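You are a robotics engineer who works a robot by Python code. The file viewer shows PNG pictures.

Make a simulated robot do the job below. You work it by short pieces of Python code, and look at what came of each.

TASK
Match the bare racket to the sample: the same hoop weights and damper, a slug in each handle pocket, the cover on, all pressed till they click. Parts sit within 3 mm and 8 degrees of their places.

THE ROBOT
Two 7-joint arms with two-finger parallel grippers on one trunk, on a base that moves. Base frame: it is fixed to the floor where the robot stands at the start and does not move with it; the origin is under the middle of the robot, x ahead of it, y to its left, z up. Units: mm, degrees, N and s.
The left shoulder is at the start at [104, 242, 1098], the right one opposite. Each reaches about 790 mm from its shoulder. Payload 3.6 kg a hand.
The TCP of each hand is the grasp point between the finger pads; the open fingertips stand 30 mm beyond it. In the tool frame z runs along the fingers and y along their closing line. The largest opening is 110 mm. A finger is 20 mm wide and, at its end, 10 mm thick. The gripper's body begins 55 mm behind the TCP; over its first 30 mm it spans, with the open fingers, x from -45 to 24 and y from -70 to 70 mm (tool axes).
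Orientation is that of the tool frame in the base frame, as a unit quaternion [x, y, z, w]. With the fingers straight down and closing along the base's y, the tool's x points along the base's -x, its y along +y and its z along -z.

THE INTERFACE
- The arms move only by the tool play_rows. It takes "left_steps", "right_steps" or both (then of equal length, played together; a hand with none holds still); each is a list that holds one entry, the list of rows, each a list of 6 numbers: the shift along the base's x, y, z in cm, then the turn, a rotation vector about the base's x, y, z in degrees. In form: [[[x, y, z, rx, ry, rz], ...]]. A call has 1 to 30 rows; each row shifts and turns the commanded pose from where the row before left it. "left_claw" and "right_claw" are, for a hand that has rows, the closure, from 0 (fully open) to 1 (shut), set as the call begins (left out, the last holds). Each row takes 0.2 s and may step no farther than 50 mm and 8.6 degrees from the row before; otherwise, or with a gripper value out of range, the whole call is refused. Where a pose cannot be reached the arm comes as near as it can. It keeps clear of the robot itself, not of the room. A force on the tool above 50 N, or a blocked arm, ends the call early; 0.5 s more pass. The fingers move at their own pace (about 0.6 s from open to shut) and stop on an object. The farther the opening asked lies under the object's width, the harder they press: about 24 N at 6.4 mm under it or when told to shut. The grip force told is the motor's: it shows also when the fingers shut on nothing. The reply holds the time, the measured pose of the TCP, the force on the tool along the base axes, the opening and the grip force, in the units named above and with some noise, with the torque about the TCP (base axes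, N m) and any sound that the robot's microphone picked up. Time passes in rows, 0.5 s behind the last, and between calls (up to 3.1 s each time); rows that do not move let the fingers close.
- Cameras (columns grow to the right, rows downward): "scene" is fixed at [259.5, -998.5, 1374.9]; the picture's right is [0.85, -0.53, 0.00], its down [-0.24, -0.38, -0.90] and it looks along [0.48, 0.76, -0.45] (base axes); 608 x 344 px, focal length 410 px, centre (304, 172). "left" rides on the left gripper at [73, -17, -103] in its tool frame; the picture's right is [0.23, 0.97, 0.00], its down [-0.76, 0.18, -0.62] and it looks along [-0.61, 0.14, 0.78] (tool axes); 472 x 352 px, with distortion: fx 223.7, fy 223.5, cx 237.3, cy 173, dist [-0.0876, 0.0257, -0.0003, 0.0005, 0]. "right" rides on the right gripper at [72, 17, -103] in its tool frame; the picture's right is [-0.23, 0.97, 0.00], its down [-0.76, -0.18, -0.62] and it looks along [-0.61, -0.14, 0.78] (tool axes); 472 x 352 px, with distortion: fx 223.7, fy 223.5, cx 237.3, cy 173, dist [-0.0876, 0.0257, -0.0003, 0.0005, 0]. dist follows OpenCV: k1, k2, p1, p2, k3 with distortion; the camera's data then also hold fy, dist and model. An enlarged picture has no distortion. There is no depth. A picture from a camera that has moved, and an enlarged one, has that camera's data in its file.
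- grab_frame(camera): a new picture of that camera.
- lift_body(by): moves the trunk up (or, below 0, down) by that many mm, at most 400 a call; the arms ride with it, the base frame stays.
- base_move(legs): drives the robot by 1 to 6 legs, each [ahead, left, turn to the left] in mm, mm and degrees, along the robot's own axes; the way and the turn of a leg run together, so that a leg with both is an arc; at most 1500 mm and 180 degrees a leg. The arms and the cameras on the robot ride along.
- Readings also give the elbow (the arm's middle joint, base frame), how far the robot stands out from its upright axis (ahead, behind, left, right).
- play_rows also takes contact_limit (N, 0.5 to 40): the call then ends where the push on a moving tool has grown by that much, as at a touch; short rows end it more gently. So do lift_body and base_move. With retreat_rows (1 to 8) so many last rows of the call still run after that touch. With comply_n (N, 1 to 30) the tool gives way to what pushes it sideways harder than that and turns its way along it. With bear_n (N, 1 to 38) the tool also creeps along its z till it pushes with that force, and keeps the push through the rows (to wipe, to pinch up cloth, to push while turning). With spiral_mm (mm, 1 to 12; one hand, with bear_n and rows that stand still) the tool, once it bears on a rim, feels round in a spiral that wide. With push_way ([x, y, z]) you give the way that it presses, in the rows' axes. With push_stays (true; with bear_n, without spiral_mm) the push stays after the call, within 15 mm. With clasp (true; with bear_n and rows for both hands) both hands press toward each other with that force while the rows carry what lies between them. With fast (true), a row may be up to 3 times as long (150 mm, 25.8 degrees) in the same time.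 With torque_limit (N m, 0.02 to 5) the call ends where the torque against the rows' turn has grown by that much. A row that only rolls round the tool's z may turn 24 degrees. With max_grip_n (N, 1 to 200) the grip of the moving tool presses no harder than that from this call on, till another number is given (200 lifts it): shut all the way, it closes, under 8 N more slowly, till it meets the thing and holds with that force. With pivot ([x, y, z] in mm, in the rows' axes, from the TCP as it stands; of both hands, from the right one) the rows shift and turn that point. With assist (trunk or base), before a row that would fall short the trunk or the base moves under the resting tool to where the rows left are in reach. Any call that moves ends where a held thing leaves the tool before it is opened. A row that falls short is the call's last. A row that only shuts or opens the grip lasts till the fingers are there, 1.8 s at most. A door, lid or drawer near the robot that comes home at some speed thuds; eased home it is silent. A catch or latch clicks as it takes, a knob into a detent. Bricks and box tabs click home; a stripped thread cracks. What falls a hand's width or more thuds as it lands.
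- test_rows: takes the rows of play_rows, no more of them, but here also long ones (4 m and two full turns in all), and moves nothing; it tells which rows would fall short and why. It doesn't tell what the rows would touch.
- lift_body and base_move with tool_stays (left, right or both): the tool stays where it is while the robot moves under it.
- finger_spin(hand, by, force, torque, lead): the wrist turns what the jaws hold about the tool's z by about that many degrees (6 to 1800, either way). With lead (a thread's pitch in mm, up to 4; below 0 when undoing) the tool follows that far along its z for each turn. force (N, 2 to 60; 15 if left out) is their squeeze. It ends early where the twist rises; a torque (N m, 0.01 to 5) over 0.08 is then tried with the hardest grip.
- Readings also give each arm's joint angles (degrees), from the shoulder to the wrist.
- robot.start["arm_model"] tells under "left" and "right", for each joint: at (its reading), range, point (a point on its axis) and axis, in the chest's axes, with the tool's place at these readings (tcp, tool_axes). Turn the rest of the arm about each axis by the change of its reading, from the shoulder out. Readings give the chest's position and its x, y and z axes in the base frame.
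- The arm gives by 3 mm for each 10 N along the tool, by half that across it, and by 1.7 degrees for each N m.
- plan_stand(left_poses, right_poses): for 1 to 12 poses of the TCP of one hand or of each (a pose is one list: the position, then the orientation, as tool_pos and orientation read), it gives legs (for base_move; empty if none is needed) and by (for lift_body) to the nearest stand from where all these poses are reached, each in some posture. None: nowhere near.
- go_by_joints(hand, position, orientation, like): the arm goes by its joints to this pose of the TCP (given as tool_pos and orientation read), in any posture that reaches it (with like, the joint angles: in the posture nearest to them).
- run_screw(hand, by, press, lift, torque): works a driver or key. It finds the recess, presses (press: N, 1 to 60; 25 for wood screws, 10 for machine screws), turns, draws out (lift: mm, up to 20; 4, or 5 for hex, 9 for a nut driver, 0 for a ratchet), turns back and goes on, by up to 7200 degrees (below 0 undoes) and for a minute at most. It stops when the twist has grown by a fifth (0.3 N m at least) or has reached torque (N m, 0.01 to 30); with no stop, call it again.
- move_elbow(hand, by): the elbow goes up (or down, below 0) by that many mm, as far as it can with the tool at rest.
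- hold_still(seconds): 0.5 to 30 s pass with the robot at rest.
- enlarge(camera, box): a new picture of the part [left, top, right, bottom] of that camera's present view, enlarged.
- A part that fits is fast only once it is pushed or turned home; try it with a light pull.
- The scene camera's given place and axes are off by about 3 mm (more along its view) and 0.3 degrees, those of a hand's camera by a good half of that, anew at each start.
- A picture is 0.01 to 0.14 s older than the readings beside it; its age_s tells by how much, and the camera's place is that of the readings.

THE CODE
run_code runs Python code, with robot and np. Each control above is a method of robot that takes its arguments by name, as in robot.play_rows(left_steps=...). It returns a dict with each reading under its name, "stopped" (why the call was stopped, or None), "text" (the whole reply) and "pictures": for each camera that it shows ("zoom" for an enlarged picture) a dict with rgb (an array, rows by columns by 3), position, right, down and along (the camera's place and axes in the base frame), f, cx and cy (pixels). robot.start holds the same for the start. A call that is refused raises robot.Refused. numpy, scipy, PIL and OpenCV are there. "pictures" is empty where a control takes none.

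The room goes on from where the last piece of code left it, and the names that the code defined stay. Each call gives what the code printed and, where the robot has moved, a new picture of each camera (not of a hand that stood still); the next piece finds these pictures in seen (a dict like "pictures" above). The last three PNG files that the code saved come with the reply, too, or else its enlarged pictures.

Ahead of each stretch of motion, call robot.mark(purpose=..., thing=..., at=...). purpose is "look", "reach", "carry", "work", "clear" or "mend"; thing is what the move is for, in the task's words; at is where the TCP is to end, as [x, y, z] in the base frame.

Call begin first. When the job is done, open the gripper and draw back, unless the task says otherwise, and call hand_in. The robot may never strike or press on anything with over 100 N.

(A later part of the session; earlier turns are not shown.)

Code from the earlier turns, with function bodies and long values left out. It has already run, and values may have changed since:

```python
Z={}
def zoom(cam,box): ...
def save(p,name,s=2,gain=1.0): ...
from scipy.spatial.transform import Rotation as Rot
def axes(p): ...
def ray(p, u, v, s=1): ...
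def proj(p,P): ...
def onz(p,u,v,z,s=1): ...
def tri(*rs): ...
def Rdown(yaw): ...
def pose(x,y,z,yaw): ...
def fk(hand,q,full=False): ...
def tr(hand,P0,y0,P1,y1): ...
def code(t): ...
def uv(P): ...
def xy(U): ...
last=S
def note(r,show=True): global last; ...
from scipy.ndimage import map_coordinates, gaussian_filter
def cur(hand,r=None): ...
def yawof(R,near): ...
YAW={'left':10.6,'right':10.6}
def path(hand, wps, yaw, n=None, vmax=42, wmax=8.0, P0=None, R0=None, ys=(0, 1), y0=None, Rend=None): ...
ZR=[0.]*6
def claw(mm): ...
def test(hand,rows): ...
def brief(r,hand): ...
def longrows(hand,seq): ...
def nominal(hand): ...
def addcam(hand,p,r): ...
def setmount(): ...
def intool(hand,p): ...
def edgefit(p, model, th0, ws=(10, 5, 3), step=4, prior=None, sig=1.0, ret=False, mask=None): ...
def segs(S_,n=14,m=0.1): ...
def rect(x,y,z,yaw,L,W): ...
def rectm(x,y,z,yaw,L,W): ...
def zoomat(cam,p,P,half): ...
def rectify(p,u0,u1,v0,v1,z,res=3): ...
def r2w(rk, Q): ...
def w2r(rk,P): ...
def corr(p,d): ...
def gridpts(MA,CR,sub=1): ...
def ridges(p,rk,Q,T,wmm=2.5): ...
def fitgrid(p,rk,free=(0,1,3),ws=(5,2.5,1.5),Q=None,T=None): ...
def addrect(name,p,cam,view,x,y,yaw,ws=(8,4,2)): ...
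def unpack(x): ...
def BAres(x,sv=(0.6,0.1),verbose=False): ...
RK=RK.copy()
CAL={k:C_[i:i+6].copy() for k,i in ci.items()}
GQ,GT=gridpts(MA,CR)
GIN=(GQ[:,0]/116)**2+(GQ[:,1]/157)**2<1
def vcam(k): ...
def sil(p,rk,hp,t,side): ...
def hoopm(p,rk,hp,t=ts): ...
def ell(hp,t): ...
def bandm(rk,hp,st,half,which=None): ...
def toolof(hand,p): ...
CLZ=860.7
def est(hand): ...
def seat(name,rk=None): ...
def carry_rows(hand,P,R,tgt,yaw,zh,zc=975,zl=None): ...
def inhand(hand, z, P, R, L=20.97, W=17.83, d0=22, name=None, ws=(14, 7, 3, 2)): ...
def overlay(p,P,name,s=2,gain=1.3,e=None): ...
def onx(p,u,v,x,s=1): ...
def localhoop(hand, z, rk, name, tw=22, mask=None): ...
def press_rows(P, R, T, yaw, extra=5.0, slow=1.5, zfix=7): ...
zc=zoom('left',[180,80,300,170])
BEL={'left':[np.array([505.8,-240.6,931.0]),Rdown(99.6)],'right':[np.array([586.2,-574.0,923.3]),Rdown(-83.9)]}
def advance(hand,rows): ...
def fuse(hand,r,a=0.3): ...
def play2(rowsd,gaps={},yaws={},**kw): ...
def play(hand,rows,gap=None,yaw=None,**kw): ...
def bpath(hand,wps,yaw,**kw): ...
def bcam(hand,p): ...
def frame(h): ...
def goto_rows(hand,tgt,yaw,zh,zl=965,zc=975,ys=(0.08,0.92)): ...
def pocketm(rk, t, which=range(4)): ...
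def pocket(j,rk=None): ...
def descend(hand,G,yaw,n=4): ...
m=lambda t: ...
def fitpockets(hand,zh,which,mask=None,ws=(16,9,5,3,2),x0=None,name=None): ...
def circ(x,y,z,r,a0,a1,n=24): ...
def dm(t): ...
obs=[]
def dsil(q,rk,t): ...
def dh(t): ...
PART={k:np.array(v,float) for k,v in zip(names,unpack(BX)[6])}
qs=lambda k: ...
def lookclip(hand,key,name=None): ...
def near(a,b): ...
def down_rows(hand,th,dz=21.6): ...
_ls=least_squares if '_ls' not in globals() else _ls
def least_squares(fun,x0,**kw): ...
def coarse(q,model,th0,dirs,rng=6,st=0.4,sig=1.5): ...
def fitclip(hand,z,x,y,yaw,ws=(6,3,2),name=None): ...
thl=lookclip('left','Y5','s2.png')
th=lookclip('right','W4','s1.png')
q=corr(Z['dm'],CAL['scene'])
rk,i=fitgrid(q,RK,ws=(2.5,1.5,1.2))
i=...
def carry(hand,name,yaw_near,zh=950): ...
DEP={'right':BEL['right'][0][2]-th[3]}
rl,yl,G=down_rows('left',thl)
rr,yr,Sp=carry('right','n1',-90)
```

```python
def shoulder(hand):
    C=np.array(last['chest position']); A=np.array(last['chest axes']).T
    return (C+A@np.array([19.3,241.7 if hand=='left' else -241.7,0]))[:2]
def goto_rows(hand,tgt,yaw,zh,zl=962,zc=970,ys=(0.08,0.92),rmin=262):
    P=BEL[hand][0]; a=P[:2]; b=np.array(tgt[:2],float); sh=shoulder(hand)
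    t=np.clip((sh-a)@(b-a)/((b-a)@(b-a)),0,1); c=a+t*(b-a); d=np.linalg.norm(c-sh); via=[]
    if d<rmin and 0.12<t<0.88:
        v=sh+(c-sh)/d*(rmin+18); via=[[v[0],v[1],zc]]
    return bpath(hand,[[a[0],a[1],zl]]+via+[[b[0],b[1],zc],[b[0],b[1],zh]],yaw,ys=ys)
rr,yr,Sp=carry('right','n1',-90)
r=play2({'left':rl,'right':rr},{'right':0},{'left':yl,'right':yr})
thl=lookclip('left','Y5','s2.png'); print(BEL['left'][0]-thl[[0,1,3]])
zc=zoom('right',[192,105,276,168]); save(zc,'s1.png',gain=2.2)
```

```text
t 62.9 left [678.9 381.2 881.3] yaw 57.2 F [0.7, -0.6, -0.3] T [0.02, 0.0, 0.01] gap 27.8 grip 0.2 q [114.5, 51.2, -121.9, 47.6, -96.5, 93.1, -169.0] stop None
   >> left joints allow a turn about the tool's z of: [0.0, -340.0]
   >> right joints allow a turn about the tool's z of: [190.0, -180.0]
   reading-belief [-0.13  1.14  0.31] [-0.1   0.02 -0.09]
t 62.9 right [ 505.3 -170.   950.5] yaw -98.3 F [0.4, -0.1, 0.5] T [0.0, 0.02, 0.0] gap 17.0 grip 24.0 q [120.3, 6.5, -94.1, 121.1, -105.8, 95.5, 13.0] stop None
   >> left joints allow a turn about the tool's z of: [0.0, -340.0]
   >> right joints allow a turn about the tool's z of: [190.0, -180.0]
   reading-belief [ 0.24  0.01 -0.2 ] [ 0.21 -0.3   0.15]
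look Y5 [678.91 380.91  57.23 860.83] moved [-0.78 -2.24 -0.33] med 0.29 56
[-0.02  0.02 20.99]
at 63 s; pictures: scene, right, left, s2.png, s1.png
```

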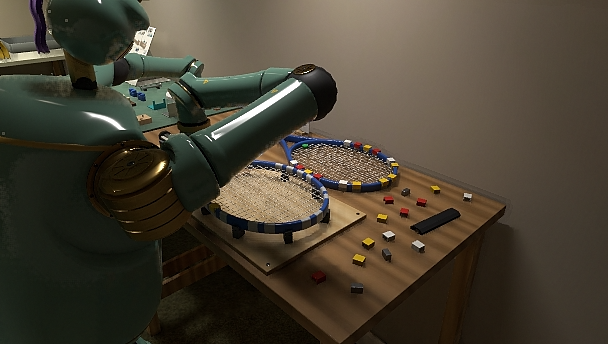

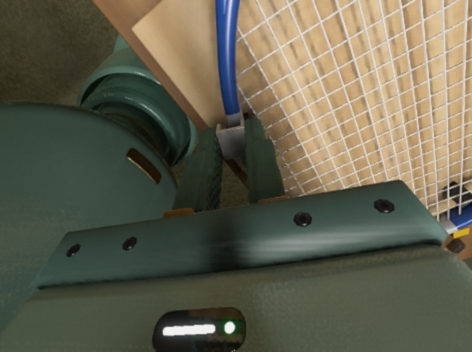

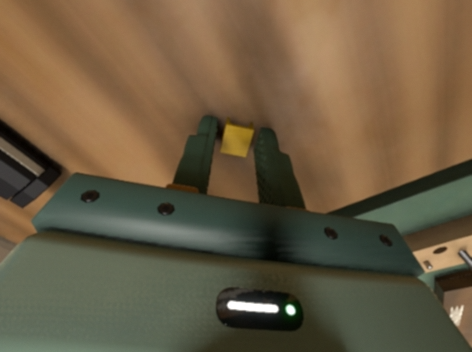

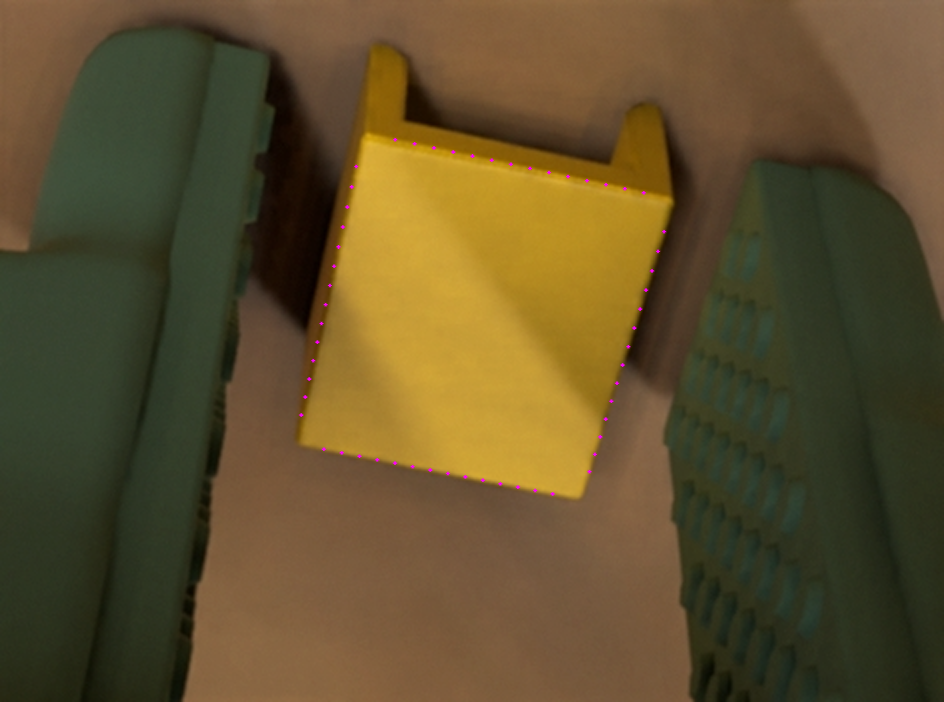

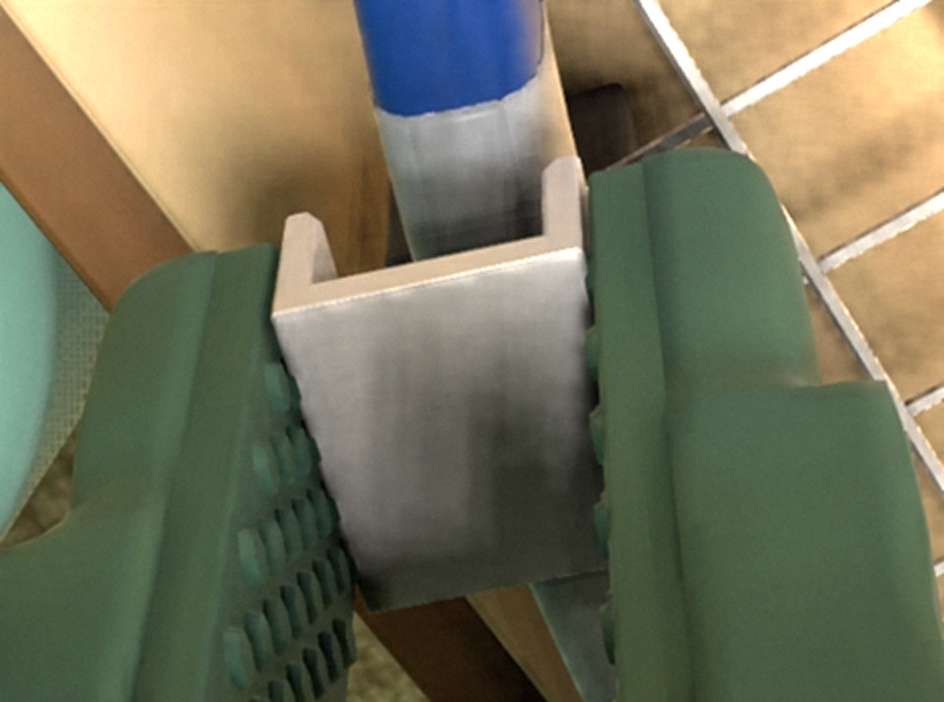

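```python
CBOX={'left':[196,100,280,163],'right':[192,105,276,168]}
def heldm(t):
    x,y,d=t; f=x+10.48; b=x-10.48
    A=segs([((f,y-8.9,d),(f,y+8.9,d)),((b,y-8.9,d),(b,y+8.9,d))],n=14,m=0.12)
    Bm=segs([((f,y+s*6.75,d+3.5),(f,y+s*6.75,d+10)) for s in (1,-1)]+[((f,y+s*8.9,d+5),(f,y+s*8.9,d+11.5)) for s in (1,-1)],n=5)
    return np.vstack([A[0],Bm[0]]),np.vstack([A[1],Bm[1]])
def held(hand,d0,name=None):
    z=zoom(hand,CBOX[hand]); q=corr(intool(hand,z),CAL[hand])
    x0=max(np.arange(-3,3.01,0.25),key=lambda x:score(q,*heldm([x,0,d0])))
    th,i=edgefit(q,heldm,[x0,0,d0],ws=(5,3,2),prior=lambda t:[(t[2]-d0)/0.15,t[1]/0.5,(t[0]-x0)/2])
    if name: overlay(q,heldm(th)[0],name,gain=2.2)
    return th,i
def score(q,P,T):
    if '_g' not in q: q['_g']=np.gradient(gaussian_filter(q['rgb'].astype(float),(1.5,1.5,0)),axis=(0,1))
    gy,gx=q['_g']; H,W=gx.shape[:2]
    a=proj(q,P); t=proj(q,P+T*.1)-a; t/=np.linalg.norm(t,axis=1)[:,None]; n=np.c_[-t[:,1],t[:,0]]
    ii=np.clip(a[:,1].astype(int),0,H-1); jj=np.clip(a[:,0].astype(int),0,W-1)
    return np.sqrt(np.linalg.norm(gx[ii,jj]*n[:,:1]+gy[ii,jj]*n[:,1:],axis=1)).sum()
def gridnow(hand,rk0=None):
    p=frame(hand); q=bcam(hand,p); rk0=RK if rk0 is None else rk0
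    a=proj(q,r2w(rk0,GQ)); k=GIN&(a[:,1]<175)&(a[:,1]>0)&(a[:,0]>0)&(a[:,0]<472)&(np.linalg.norm(r2w(rk0,GQ)[:,:2]-BEL[hand][0][:2],axis=1)<190)
    return fitgrid(q,rk0,free=(0,1,2,3),ws=(4,2,1.2),Q=GQ[k],T=GT[k])
def aim(hand,name,d0,pics=True):
    hd,ih=held(hand,d0,'s1.png' if pics else None)
    rk,ig=gridnow(hand)
    zh=zoom(hand,[150,10,330,145]); q=bcam(hand,zh)
    ymax=proj(corr(intool(hand,zh),CAL[hand]),[[10.5,s*9,d0+12] for s in (1,-1)])[:,1].min()-3
    t2,i2,m,q=localhoop(hand,zh,rk,name,mask=lambda a:a[:,1]<ymax)
    if pics: overlay(q,m(t2)[0],'s2.png',s=2,gain=1.6)
    Sp,Sy=seat(name,rk); c,s=np.cos(np.radians(Sy)),np.sin(np.radians(Sy))
    k=np.clip(t2[:2],-0.8,0.8)*(0.8 if i2['med']<0.7 else 0.3)
    Sp=Sp+np.array([c*k[0]-s*k[1],s*k[0]+c*k[1],0]); yaw=near(Sy,YAW[hand])
    T=Sp+[0,0,2.9]-Rdown(yaw).apply(hd)
    print('aim',name,'held',hd,'%.2f'%ih['med'],'| grid',rk-RK,ig['ok'].sum(),'%.2f'%ig['med'],'| local',t2,'%.2f'%i2['med'],i2['n'],'| move',T-BEL[hand][0],'%.1f'%(yaw-yawof(BEL[hand][1],yaw)))
    good=ih['med']<0.9 and ig['ok'].sum()>50 and ig['med']<0.2 and np.abs(rk-RK).max()<5
    return T,yaw,hd,rk,good
T,yaw,hd,rk,good=aim('right','n1',21.3)
```

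```text
aim n1 held [-0.14  0.21 20.17] 0.26 | grid [ 0.7  -1.11  1.01 -0.12] 220 0.08 | local [-0.39  0.17  0.16] 0.25 64 | move [  0.37  -0.96 -21.  ] -0.2
at 63 s; pictures: s1.png, s2.png
```

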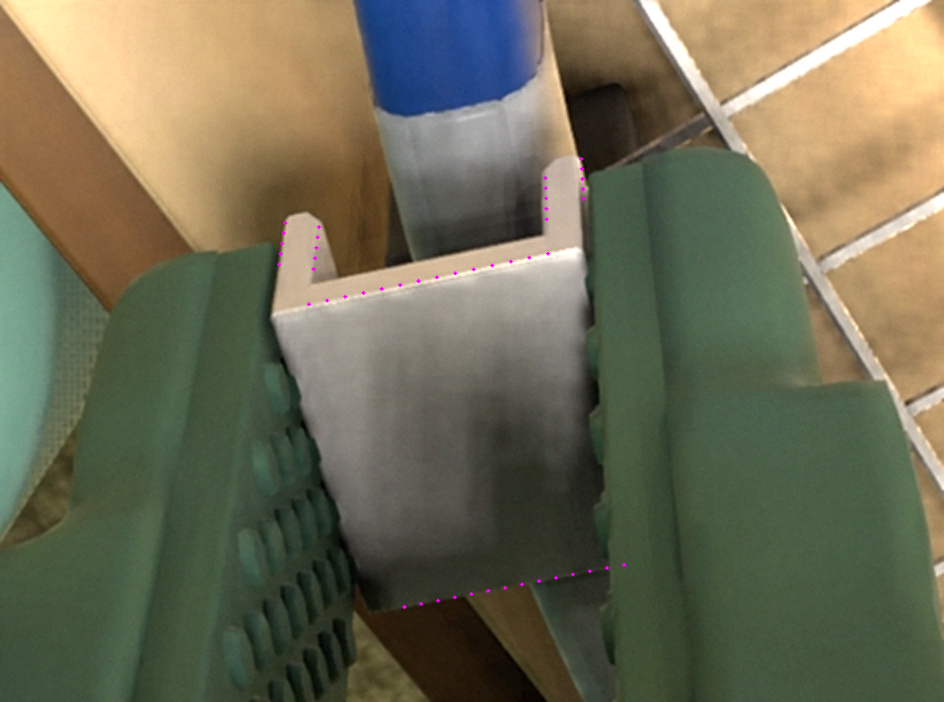

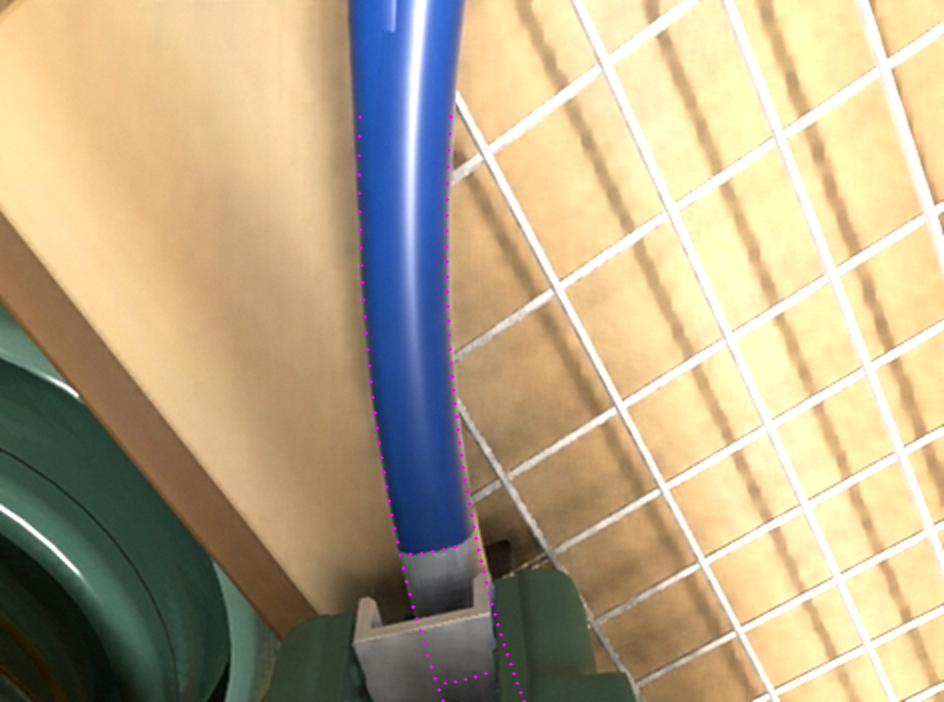

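```python
DONE={'n3':'Y6'}
def relpose(hand,hd,dz=0):
    rk,i=gridnow(hand,RK+[0,0,dz,0]); P,R=BEL[hand]; return w2r(rk,P+R.apply(hd))[0],rk
def press_clip(hand,name,T,yaw,hd,thing,extra=6.0):
    P,R=BEL[hand]
    robot.mark(purpose='work',thing=thing,at=[float(v) for v in T])
    r=play(hand,press_rows(P,R,T,yaw,extra=extra,zfix=min(7,P[2]-T[2]-11)),yaw=yaw,contact_limit=22)
    a,rk=relpose(hand,hd,-4); s0=w2r(RK,seat(name)[0])[0]
    print('   seated',a-s0)
    if 'snap' not in r['text'] or r['stopped']: raise RuntimeError('no snap')
    gz=RK[2]-rk[2]   # how far the aim lies under the tool
    up=float(np.clip(extra+1.5,3,9))/10
    r=play(hand,[[0,0,up*0.45,0,0,0],[0,0,up*0.35,0,0,0],[0,0,up*0.2,0,0,0]])
    b,rk=relpose(hand,hd,0); print('   after pull',b-s0,'rose on the hoop by %.2f'%(b[2]-a[2]),'Fz',r[hand+'_contact_force'][2])
    if b[2]-a[2]>0.7: raise RuntimeError('pull may have freed it')
    return r
def fuse(hand,r,a=0.3):
    P,R=BEL[hand]; Pm,Rm=cur(hand,r)
    p=robot.grab_frame(camera=hand)['pictures'][hand]; Pc,Rc=toolof(hand,p)
    F=np.array(r[hand+'_contact_force']); loaded=np.linalg.norm(F)>3
    give=F*[0.15,0.15,0.46] if loaded else 0
    Pm=(Pm+Pc)/2-give; dr=((Rm*R.inv()).as_rotvec()+(Rc*R.inv()).as_rotvec())/2
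    if np.linalg.norm(Pm-P)>1.8: print('   reading-belief',Pm-P,np.degrees(dr))
    if np.linalg.norm(Pm-P)>4: a=1
    elif loaded and a<1: a=0
    BEL[hand]=[P+a*(Pm-P),Rot.from_rotvec(a*dr)*R]
def brief(r,hand):
    P,R=cur(hand,r)
    print('t',r['time'],hand,P,'yaw %.1f'%yawof(R,YAW[hand]),'F',r[hand+'_contact_force'],'gap',r[hand+'_finger_gap'],'q',[round(v) for v in r[hand+'_joint angles']])
    for l in r['text'].split('\n'):
        if not any(l.startswith(k) for k in ['time','left_t','right_t','left_o','right_o','left_c','right_c','left_f','right_f','left_g','right_g','left_j','right_j','left_e','right_e','chest','stands','trunk','robot x','left joints','right joints','left_mean','right_mean']): print('   >>',l)
press_clip('right','n1',T,yaw,hd,'white hoop weight'); DONE['n1']='W4'
save(zoom('right',[170,80,300,178]),'s1.png',gain=2)
```

```text
t 65.5 right [ 505.1 -169.5  929.2] yaw -98.8 F [1.6, -0.1, 16.9] gap 17.0 q [118, 6, -96, 122, -108, 94, 15]
   >> heard: snap
   seated [0.52 0.03 3.88]
t 66.2 right [ 505.2 -169.5  929.3] yaw -98.8 F [1.0, 1.9, -1.0] gap 17.0 q [118, 6, -96, 122, -108, 94, 15]
   after pull [ 0.47 -0.07  3.65] rose on the hoop by -0.24 Fz -1.0
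at 66 s; pictures: scene, right, s1.png
```

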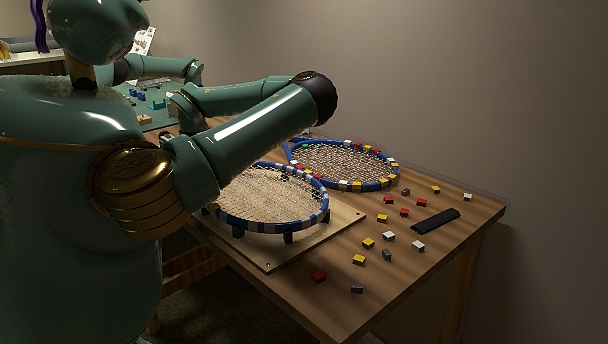

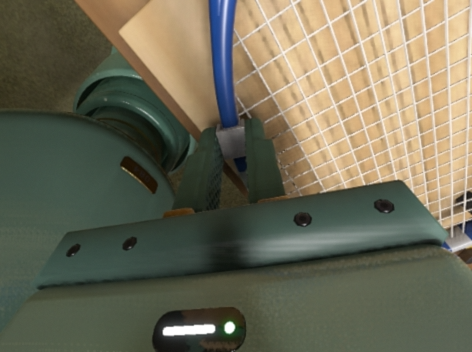

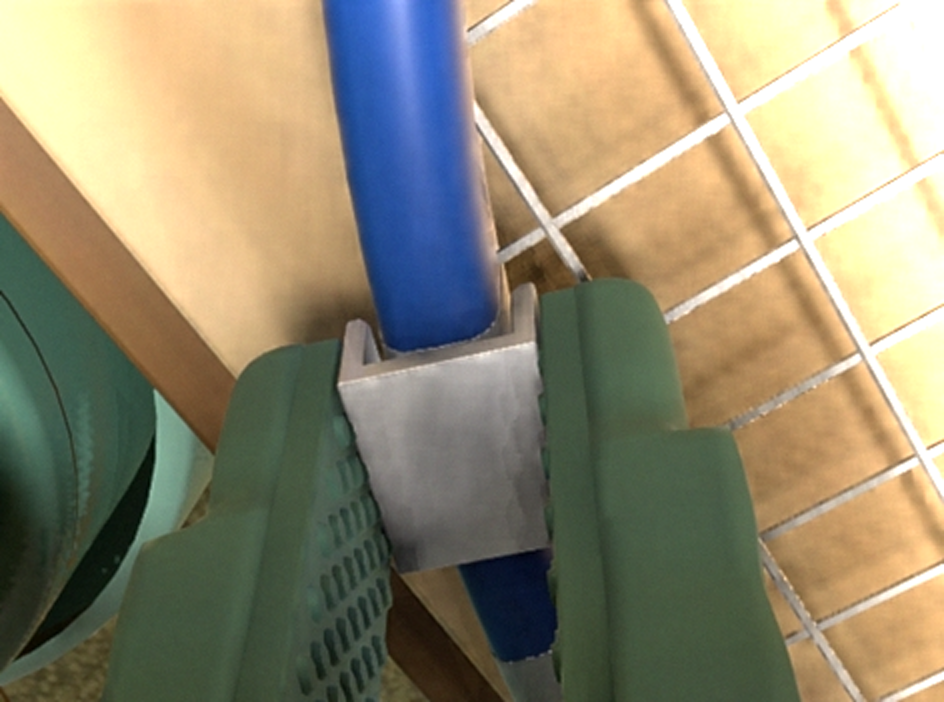

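```python
def leave_to(hand,key,yaw_near,zh=912):
    yaw=near(PART[key][2],yaw_near)
    return [ZR]*2+goto_rows(hand,PART[key],yaw,zh)+[ZR],yaw
DEP['left']=21.4
rr,yr=leave_to('right','W3',-88)
rl,yl,Sp=carry('left','n6',140)
print(len(rr),len(rl))
n=max(len(rr),len(rl))
print(robot.test_rows(left_steps=[rl+[ZR]*(n-len(rl))],right_steps=[rr+[ZR]*(n-len(rr))])['text'])
```

```text
20 29
every row is in reach
at 66 s; pictures: scene
```

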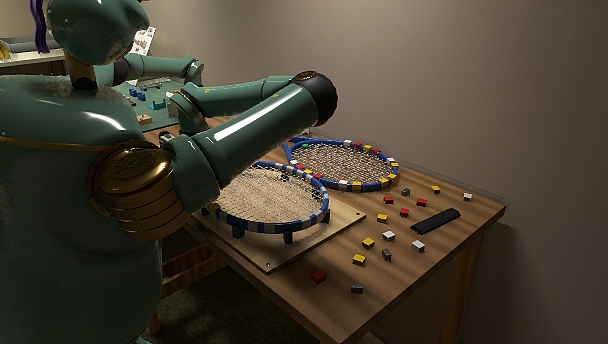

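```python
robot.mark(purpose='carry',thing='yellow hoop weight',at=[float(Sp[0]),float(Sp[1]),930])
r=play2({'left':rl,'right':rr},{'left':0,'right':30},{'left':yl,'right':yr})
def held(hand,d0,name=None):
    z=zoom(hand,CBOX[hand]); q=corr(intool(hand,z),CAL[hand])
    x0=max(np.arange(-3,3.01,0.25),key=lambda x:score(q,*heldm([x,0,d0])))
    th,i=edgefit(q,heldm,[x0,0,d0],ws=(5,3,2),prior=lambda t:[(t[2]-d0)/0.01,t[1]/0.5,(t[0]-x0)/2])
    if name: overlay(q,heldm(th)[0],name,gain=2.2)
    return th,i
thr=lookclip('right','W3','s3.png')
T,yaw,hd,rk,good=aim('left','n6',DEP['left']); print(good)
```

```text
t 72.9 left [ 577.2 -366.2  948.9] yaw 144.5 F [0.7, 0.1, 0.2] gap 17.2 q [119, -20, -94, 81, -105, 100, 22]
   reading-belief [ 0.94 -2.19 -0.83] [-0.05  0.03  0.2 ]
t 72.9 right [ 833.4 -539.4  913.5] yaw -87.9 F [-0.5, -1.0, -0.1] gap 30.1 q [124, 54, -120, 80, -104, 94, -88]
   reading-belief [-1.95 -0.82  0.9 ] [ 0.08  0.06 -0.16]
look W3 [ 835.41 -538.07   92.26  860.19] moved [-0.27  0.33  0.  ] med 0.09 56
aim n6 held [-0.33  0.07 21.4 ] 0.27 | grid [-1.19  0.23  0.51  0.2 ] 177 0.06 | local [ 0.03 -0.38  0.42] 0.38 59 | move [ -0.48   0.8  -20.09] 0.1
True
at 73 s; pictures: scene, right, left, s3.png, s1.png, s2.png
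```

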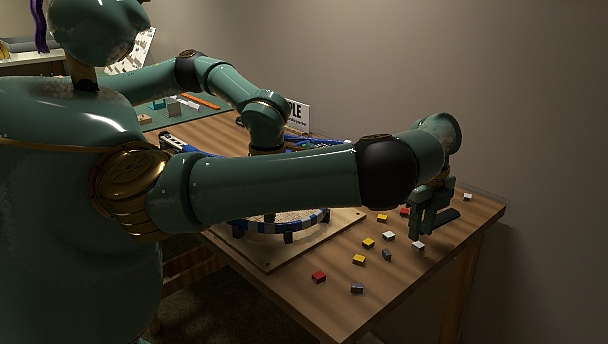

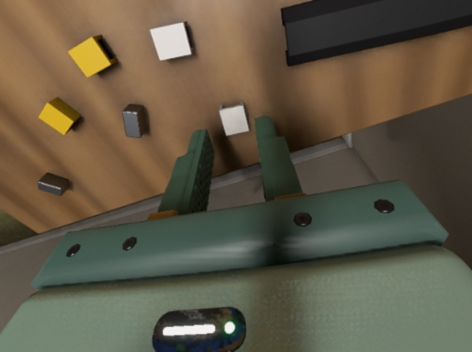

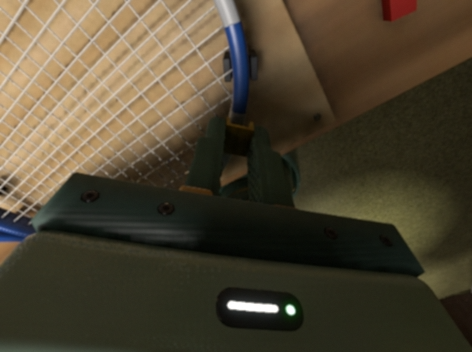

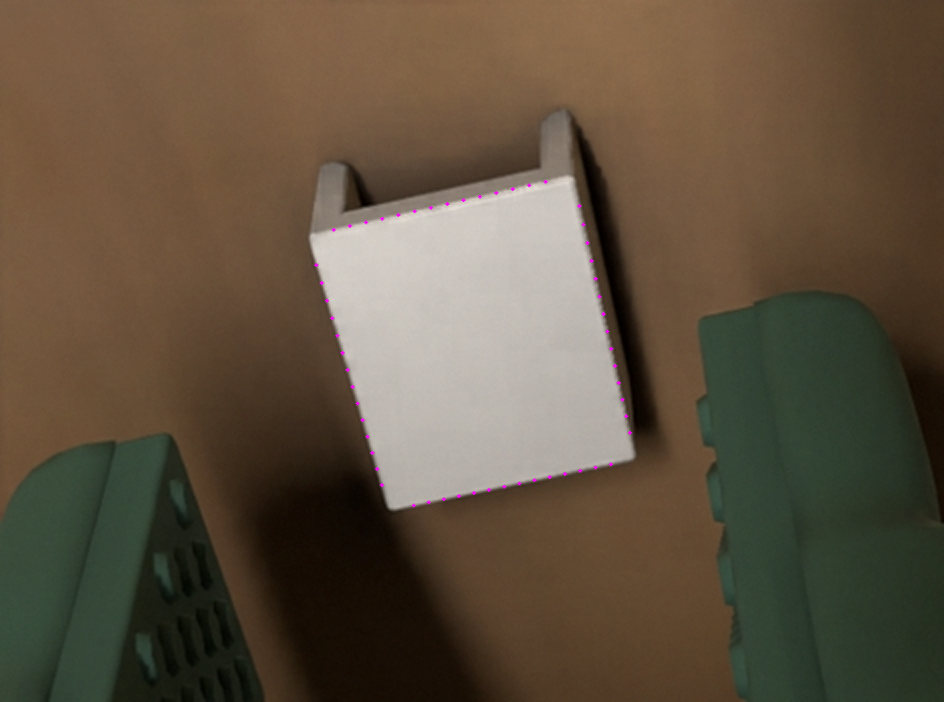

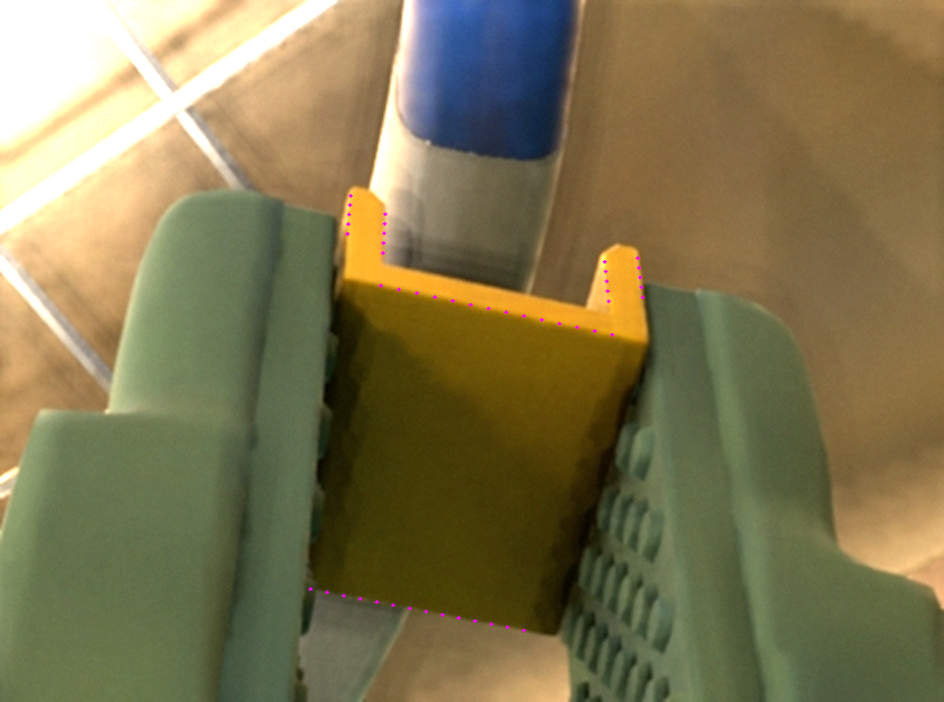

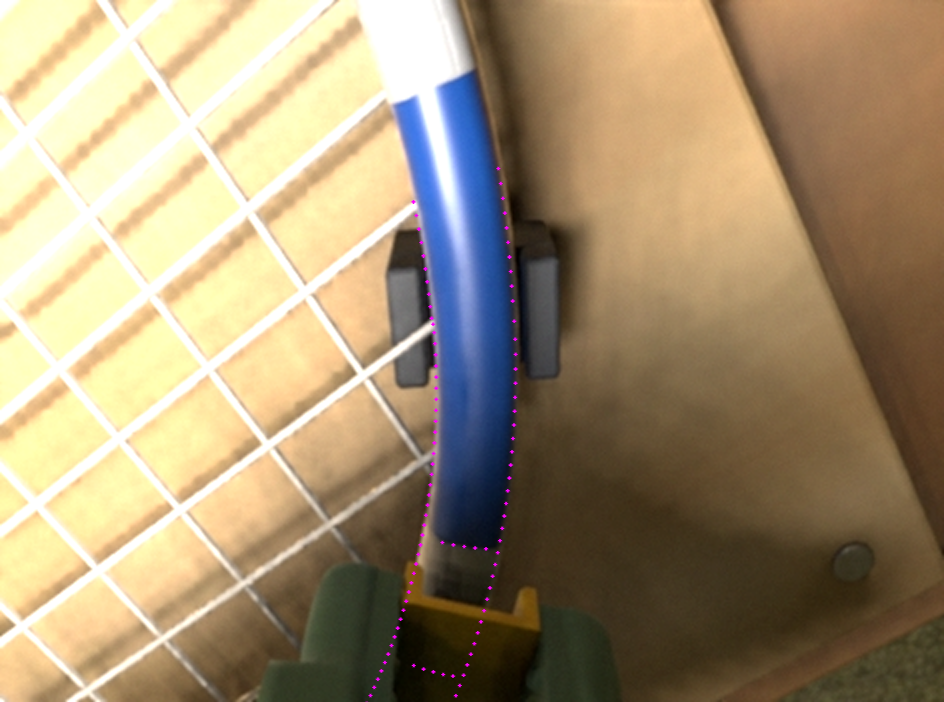

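```python
press_clip('left','n6',T,yaw,hd,'yellow hoop weight'); DONE['n6']='Y5'
save(zoom('left',[170,80,300,178]),'s1.png',gain=2.5)
pl=bcam('left',frame('left'))
print(last['left_elbow'],last['right_elbow'])
```

```text
t 75.3 left [ 577.5 -365.3  930. ] yaw 144.4 F [-0.4, 1.2, 15.0] gap 17.2 q [117, -20, -96, 81, -106, 98, 24]
   >> heard: snap
   seated [-0.23  0.29  2.22]
t 76.0 left [ 577.6 -365.3  930. ] yaw 144.3 F [-2.7, -1.5, -4.3] gap 17.2 q [117, -20, -96, 82, -106, 98, 24]
   after pull [-0.28  0.31  2.24] rose on the hoop by 0.02 Fz -4.3
[544.5, -79.2, 1155.6] [577.5, -668.5, 1151.9]
at 76 s; pictures: scene, left, s1.png
```

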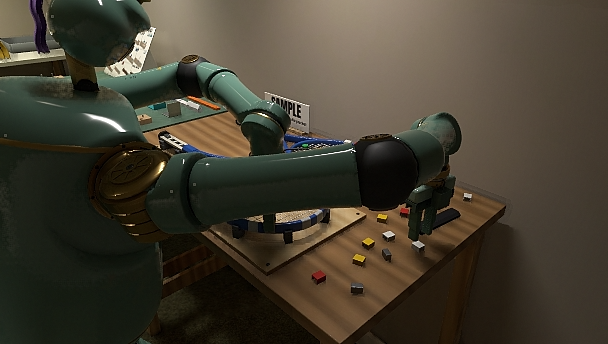

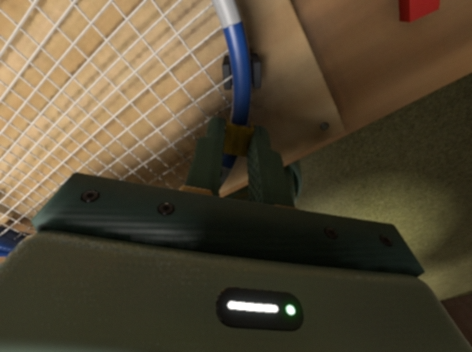

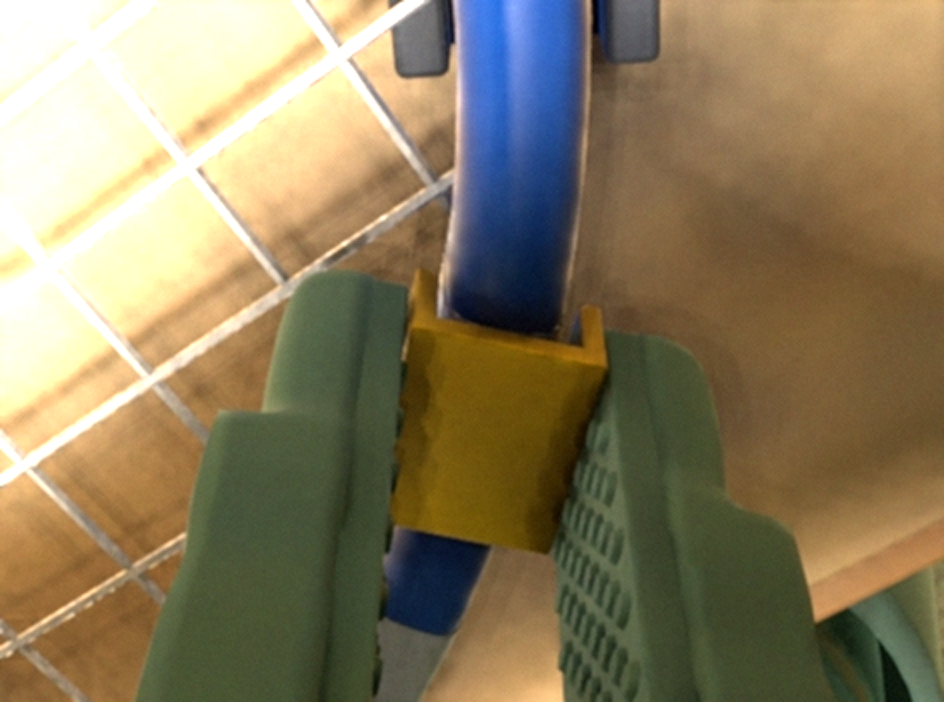

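```python
P=BEL['left'][0]
rl=[ZR]*2+bpath('left',[[P[0],P[1],985],[540,-100,1060],[470,130,1100]],95,ys=(0.1,1))
thr=lookclip('right','W3')
rr,yr,G=down_rows('right',thr,dz=22)
robot.mark(purpose='clear',thing='yellow hoop weight',at=[470,130,1100])
r=play2({'left':rl,'right':[ZR]*(len(rl)-4)+rr},{'left':30},{'left':95,'right':yr})
def grasp_check(hand,key):
    th=lookclip(hand,key); d=BEL[hand][0]-th[[0,1,3]]; print('   grasp offset',d)
    if np.abs(d[:2]).max()>2.5 or not 19.5<d[2]<24: raise RuntimeError('grasp off')
    DEP[hand]=0.5*(d[2]+BEL[hand][0][2]-CLZ)
def settle_aim(hand,name):
    T,yaw,hd,rk,good=aim(hand,name,DEP[hand])
    if not good: raise RuntimeError('aim not sure')
    D=T-BEL[hand][0]; lat=abs(Rdown(yaw).inv().apply(D)[1])
    if lat>1.4 or np.linalg.norm(D[:2])>2.2:
        play(hand,bpath(hand,[[T[0],T[1],T[2]+13]],yaw,n=3),yaw=yaw)
        T,yaw,hd,rk,good=aim(hand,name,DEP[hand])
        if not good: raise RuntimeError('aim not sure')
    return T,yaw,hd
COL={'W':'white hoop weight','R':'red hoop weight','Y':'yellow hoop weight'}
def bring(hand,key,name,yaw_near):
    grasp_check(hand,key)
    rows,yaw,Sp=carry(hand,name,yaw_near)
    robot.mark(purpose='carry',thing=COL[key[0]],at=[float(Sp[0]),float(Sp[1]),930])
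    r=play(hand,rows,gap=0,yaw=yaw)
    if not 15.5<r[hand+'_finger_gap']<19: raise RuntimeError('not held')
    return settle_aim(hand,name)
T,yaw,hd=bring('right','W3','f5',-109)
```

```text
look W3 [ 835.82 -538.14   92.28  859.9 ] moved [0.14 0.26 0.02] med 0.10 56
t 80.9 left [ 471.7  129.2 1100.2] yaw 94.8 F [0.5, 0.1, -1.1] gap 30.4 q [155, 74, -103, 127, -112, 142, -94]
t 80.9 right [ 835.6 -538.8  884.4] yaw -87.6 F [-0.6, 0.4, 0.3] gap 30.1 q [120, 53, -119, 79, -104, 91, -87]
look W3 [ 835.11 -538.08   91.88  860.22] moved [-0.57  0.32 -0.37] med 0.20 56
   grasp offset [ 0.85 -0.25 22.53]
t 84.8 right [ 756.7 -301.3  952.8] yaw -109.0 F [0.3, 0.5, 0.2] gap 17.0 q [124, 32, -108, 94, -103, 98, -32]
aim f5 held [-0.15 -0.08 22.29] 0.33 | grid [-0.42  0.37 -0.13  0.24] 182 0.06 | local [-0.54 -0.37  0.43] 0.20 66 | move [  0.19   0.63 -20.47] 0.2
at 85 s; pictures: scene, right, left, s1.png, s2.png
```

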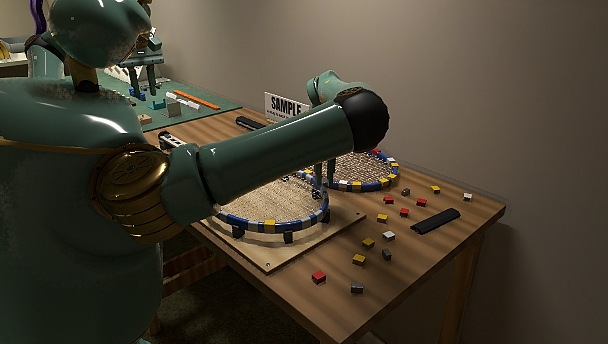

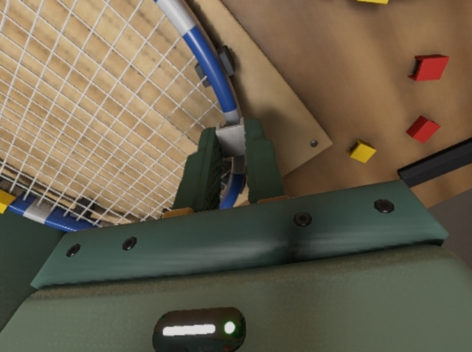

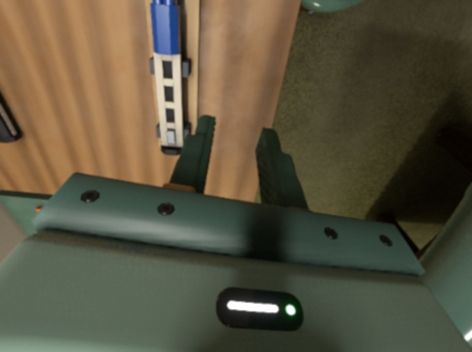

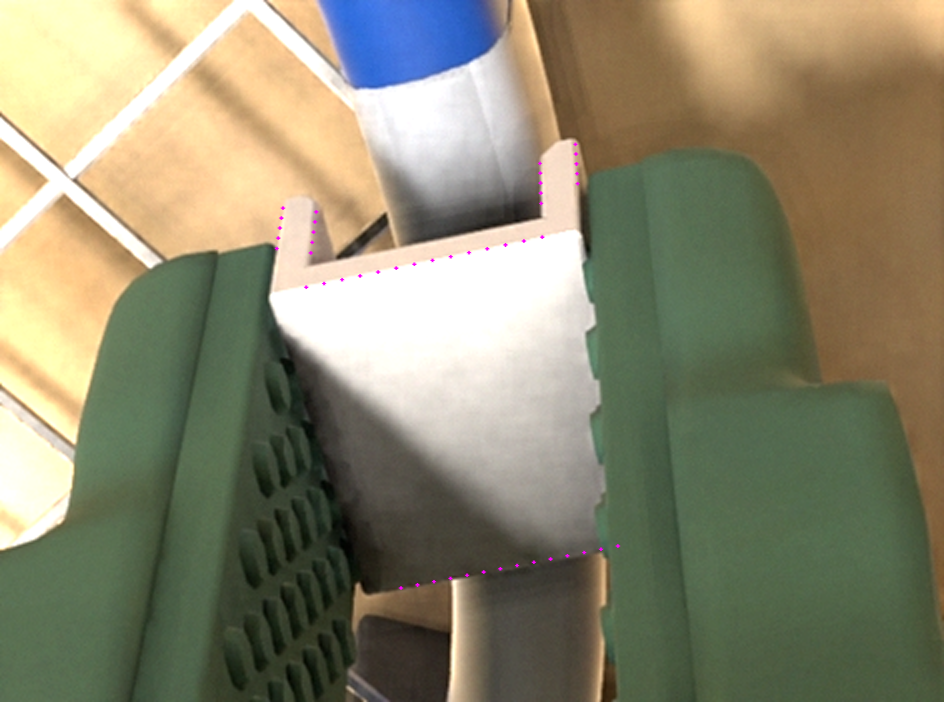

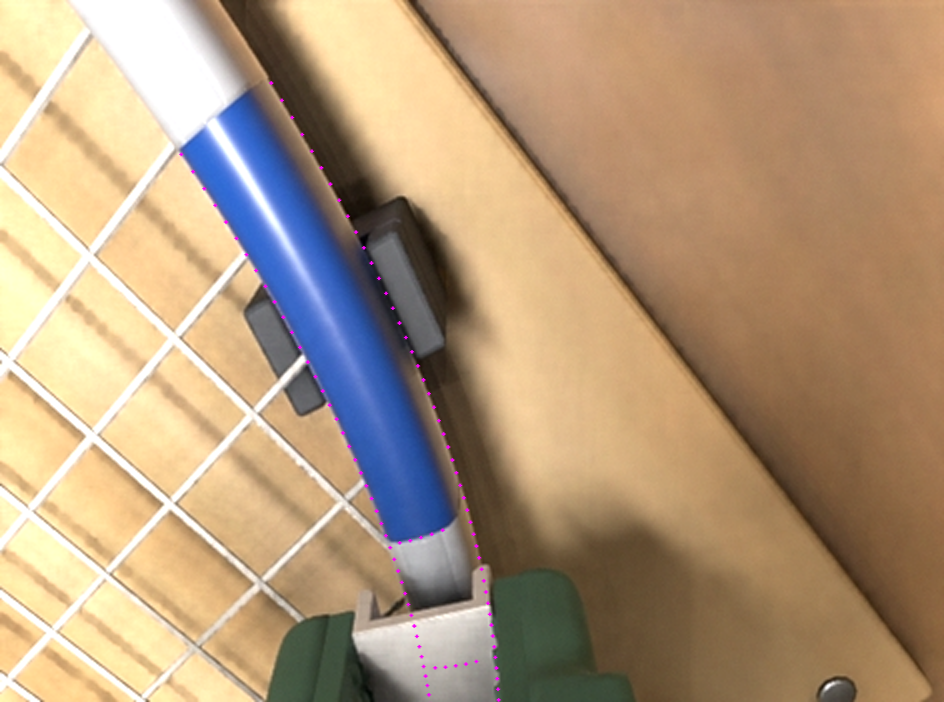

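```python
def fetch(hand,key,yaw_near):
    rows,yaw=leave_to(hand,key,yaw_near)
    robot.mark(purpose='reach',thing=COL[key[0]],at=[float(PART[key][0]),float(PART[key][1]),883])
    play(hand,rows,gap=30,yaw=yaw)
    th=lookclip(hand,key); rows,yaw,G=down_rows(hand,th,dz=22)
    play(hand,rows,yaw=yaw)
press_clip('right','f5',T,yaw,hd,COL['W']); DONE['f5']='W3'
fetch('right','Y4',-60)
T,yaw,hd=bring('right','Y4','f6',-122)
```

```text
t 87.6 right [ 756.7 -302.1  930.4] yaw -108.8 F [-0.5, -3.1, 12.5] gap 17.0 q [121, 32, -109, 94, -105, 95, -30]
   >> heard: snap
   seated [-0.11 -0.31  2.5 ]
t 88.5 right [ 757.4 -300.8  931.8] yaw -108.7 F [-1.4, -0.6, -2.0] gap 17.0 q [121, 32, -109, 95, -104, 95, -30]
   after pull [ 0.11 -0.37  3.33] rose on the hoop by 0.83 Fz -2.0
Traceback (most recent call last):
  File "code65", line 8, in <module>
    press_clip('right','f5',T,yaw,hd,COL['W']); DONE['f5']='W3'
    ~~~~~~~~~~^^^^^^^^^^^^^^^^^^^^^^^^^^^^^^^^
  File "code60", line 16, in press_clip
    if b[2]-a[2]>0.7: raise RuntimeError('pull may have freed it')
                      ^^^^^^^^^^^^^^^^^^^^^^^^^^^^^^^^^^^^^^^^^^^^
RuntimeError: pull may have freed it
at 89 s; pictures: scene, right
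```

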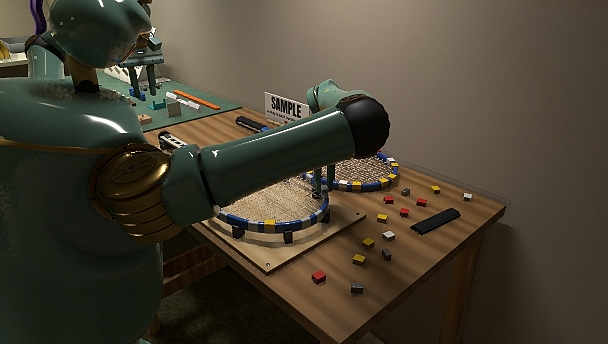

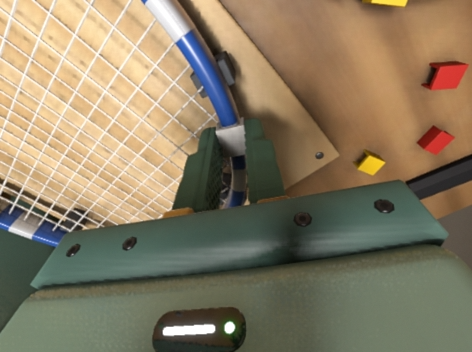

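```python
def relpose6(hand,hd,dz=0):
    rk,_=gridnow(hand,RK+[0,0,dz,0]); p=frame(hand); q=bcam(hand,p)
    a=proj(q,r2w(rk,GQ)); k=GIN&(a[:,1]<175)&(a[:,1]>0)&(a[:,0]>0)&(a[:,0]<472)&(np.linalg.norm(r2w(rk,GQ)[:,:2]-BEL[hand][0][:2],axis=1)<190)
    Q,Tt=GQ[k],GT[k]; e,n,ok,sc_=ridges(q,rk,Q,Tt,1.2); P,R=BEL[hand]; c=P+R.apply(hd); W=r2w(rk,Q)
    def res(x): return (((proj(q,Rot.from_rotvec(x[3:],degrees=True).apply(W-c)+c+x[:3])-e)*n).sum(1)/sc_)[ok]
    f=least_squares(res,np.zeros(6),loss='cauchy',f_scale=0.15)
    print('   tilt',f.x[3:5],'%.3f'%np.median(np.abs(f.fun)),end='')
    return w2r(rk,c-f.x[:3])[0],rk
b,rk=relpose6('right',hd); print(b-w2r(RK,seat('f5')[0])[0],rk-RK)
save(zoom('right',CBOX['right']),'s1.png',gain=1.6)
save(zoom('scene',[305,185,355,213]),'s2.png',gain=1.8)
```

```text
tilt [-0.25  0.  ] 0.051[-0.04 -0.55  3.03] [-0.71 -0.15  1.25  0.25]
at 89 s; pictures: s1.png, s2.png
```

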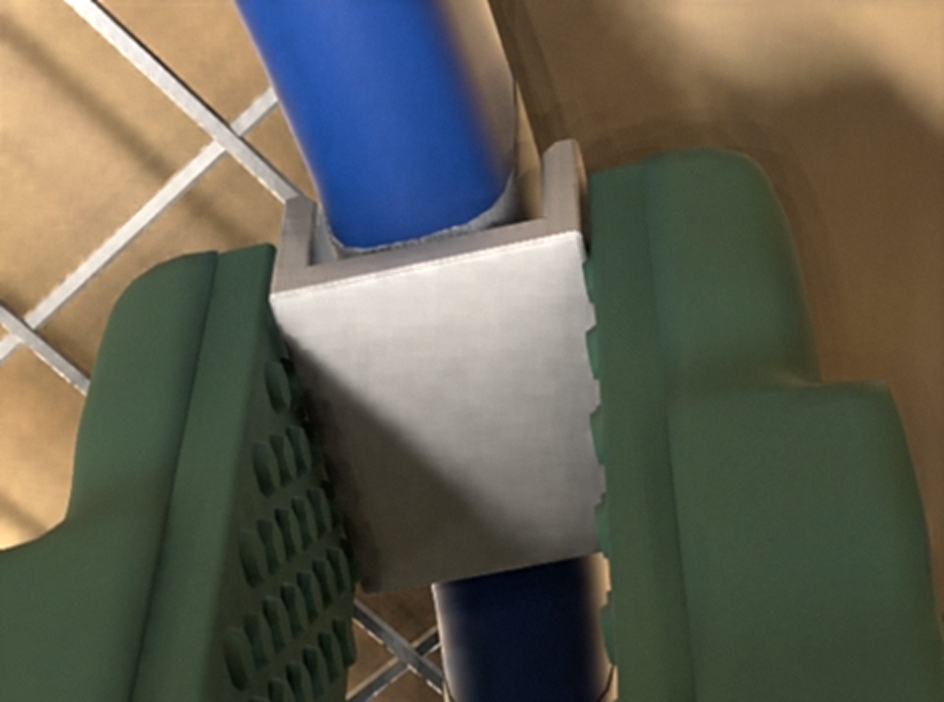

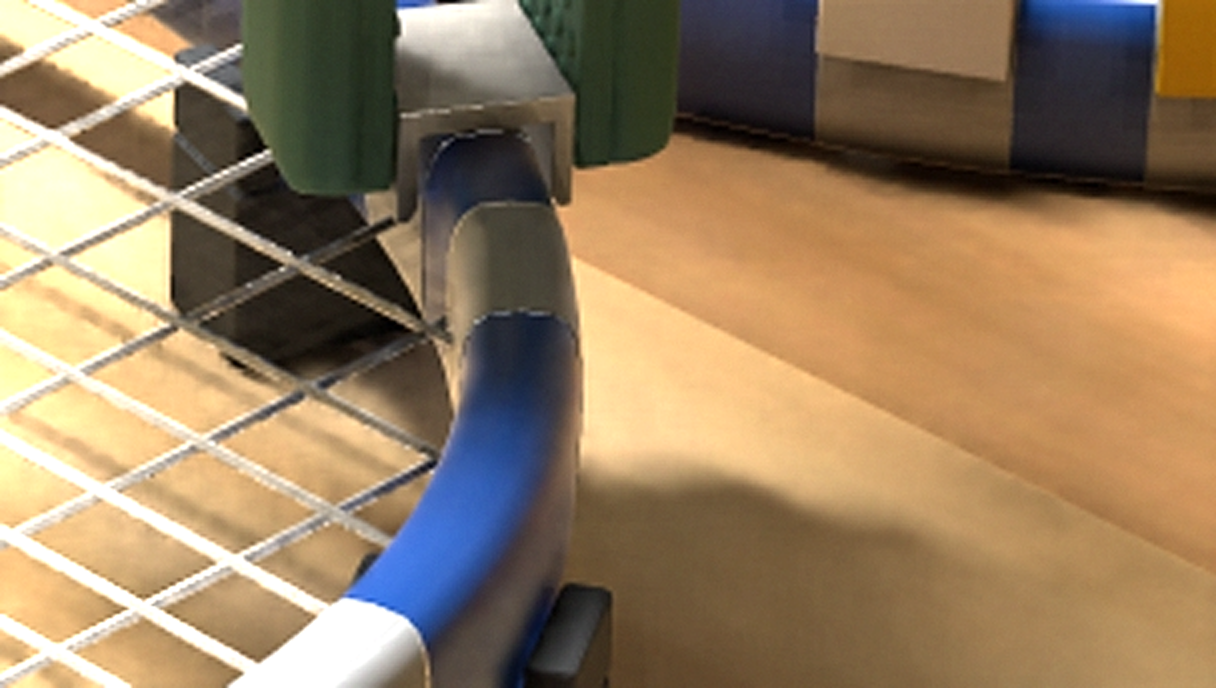

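```python
relpose=relpose6; DONE['f5']='W3'
fetch('right','Y4',-60)
T,yaw,hd=bring('right','Y4','f6',-122)
```

```text
t 91.3 right [ 702.5 -510.4  914.8] yaw -60.4 F [1.2, -0.2, 0.6] gap 30.1 q [135, 69, -125, 117, -112, 97, -94]
   reading-belief [ 0.5  -1.43  2.32] [-0.07  0.18 -0.01]
look Y4 [ 700.52 -507.68  119.49  860.24] moved [-0.76  0.96 -0.14] med 0.09 56
t 92.4 right [ 701.3 -508.2  882.2] yaw -60.4 F [0.1, 0.0, 0.5] gap 30.1 q [130, 68, -125, 117, -113, 92, -91]
look Y4 [ 700.24 -508.58  119.81  860.79] moved [-1.03  0.05  0.17] med 0.39 56
   grasp offset [ 0.72  0.73 21.58]
t 96.1 right [ 742.  -332.1  951. ] yaw -121.8 F [0.0, 0.1, 0.5] gap 17.4 q [124, 38, -109, 101, -105, 98, -18]
aim f6 held [-0.75 -0.21 21.63] 0.34 | grid [-0.25 -0.57  0.51  0.19] 190 0.08 | local [-0.88 -0.52  0.35] 0.29 65 | move [  0.63  -0.51 -20.31] 0.2
at 96 s; pictures: scene, right, s1.png, s2.png
```

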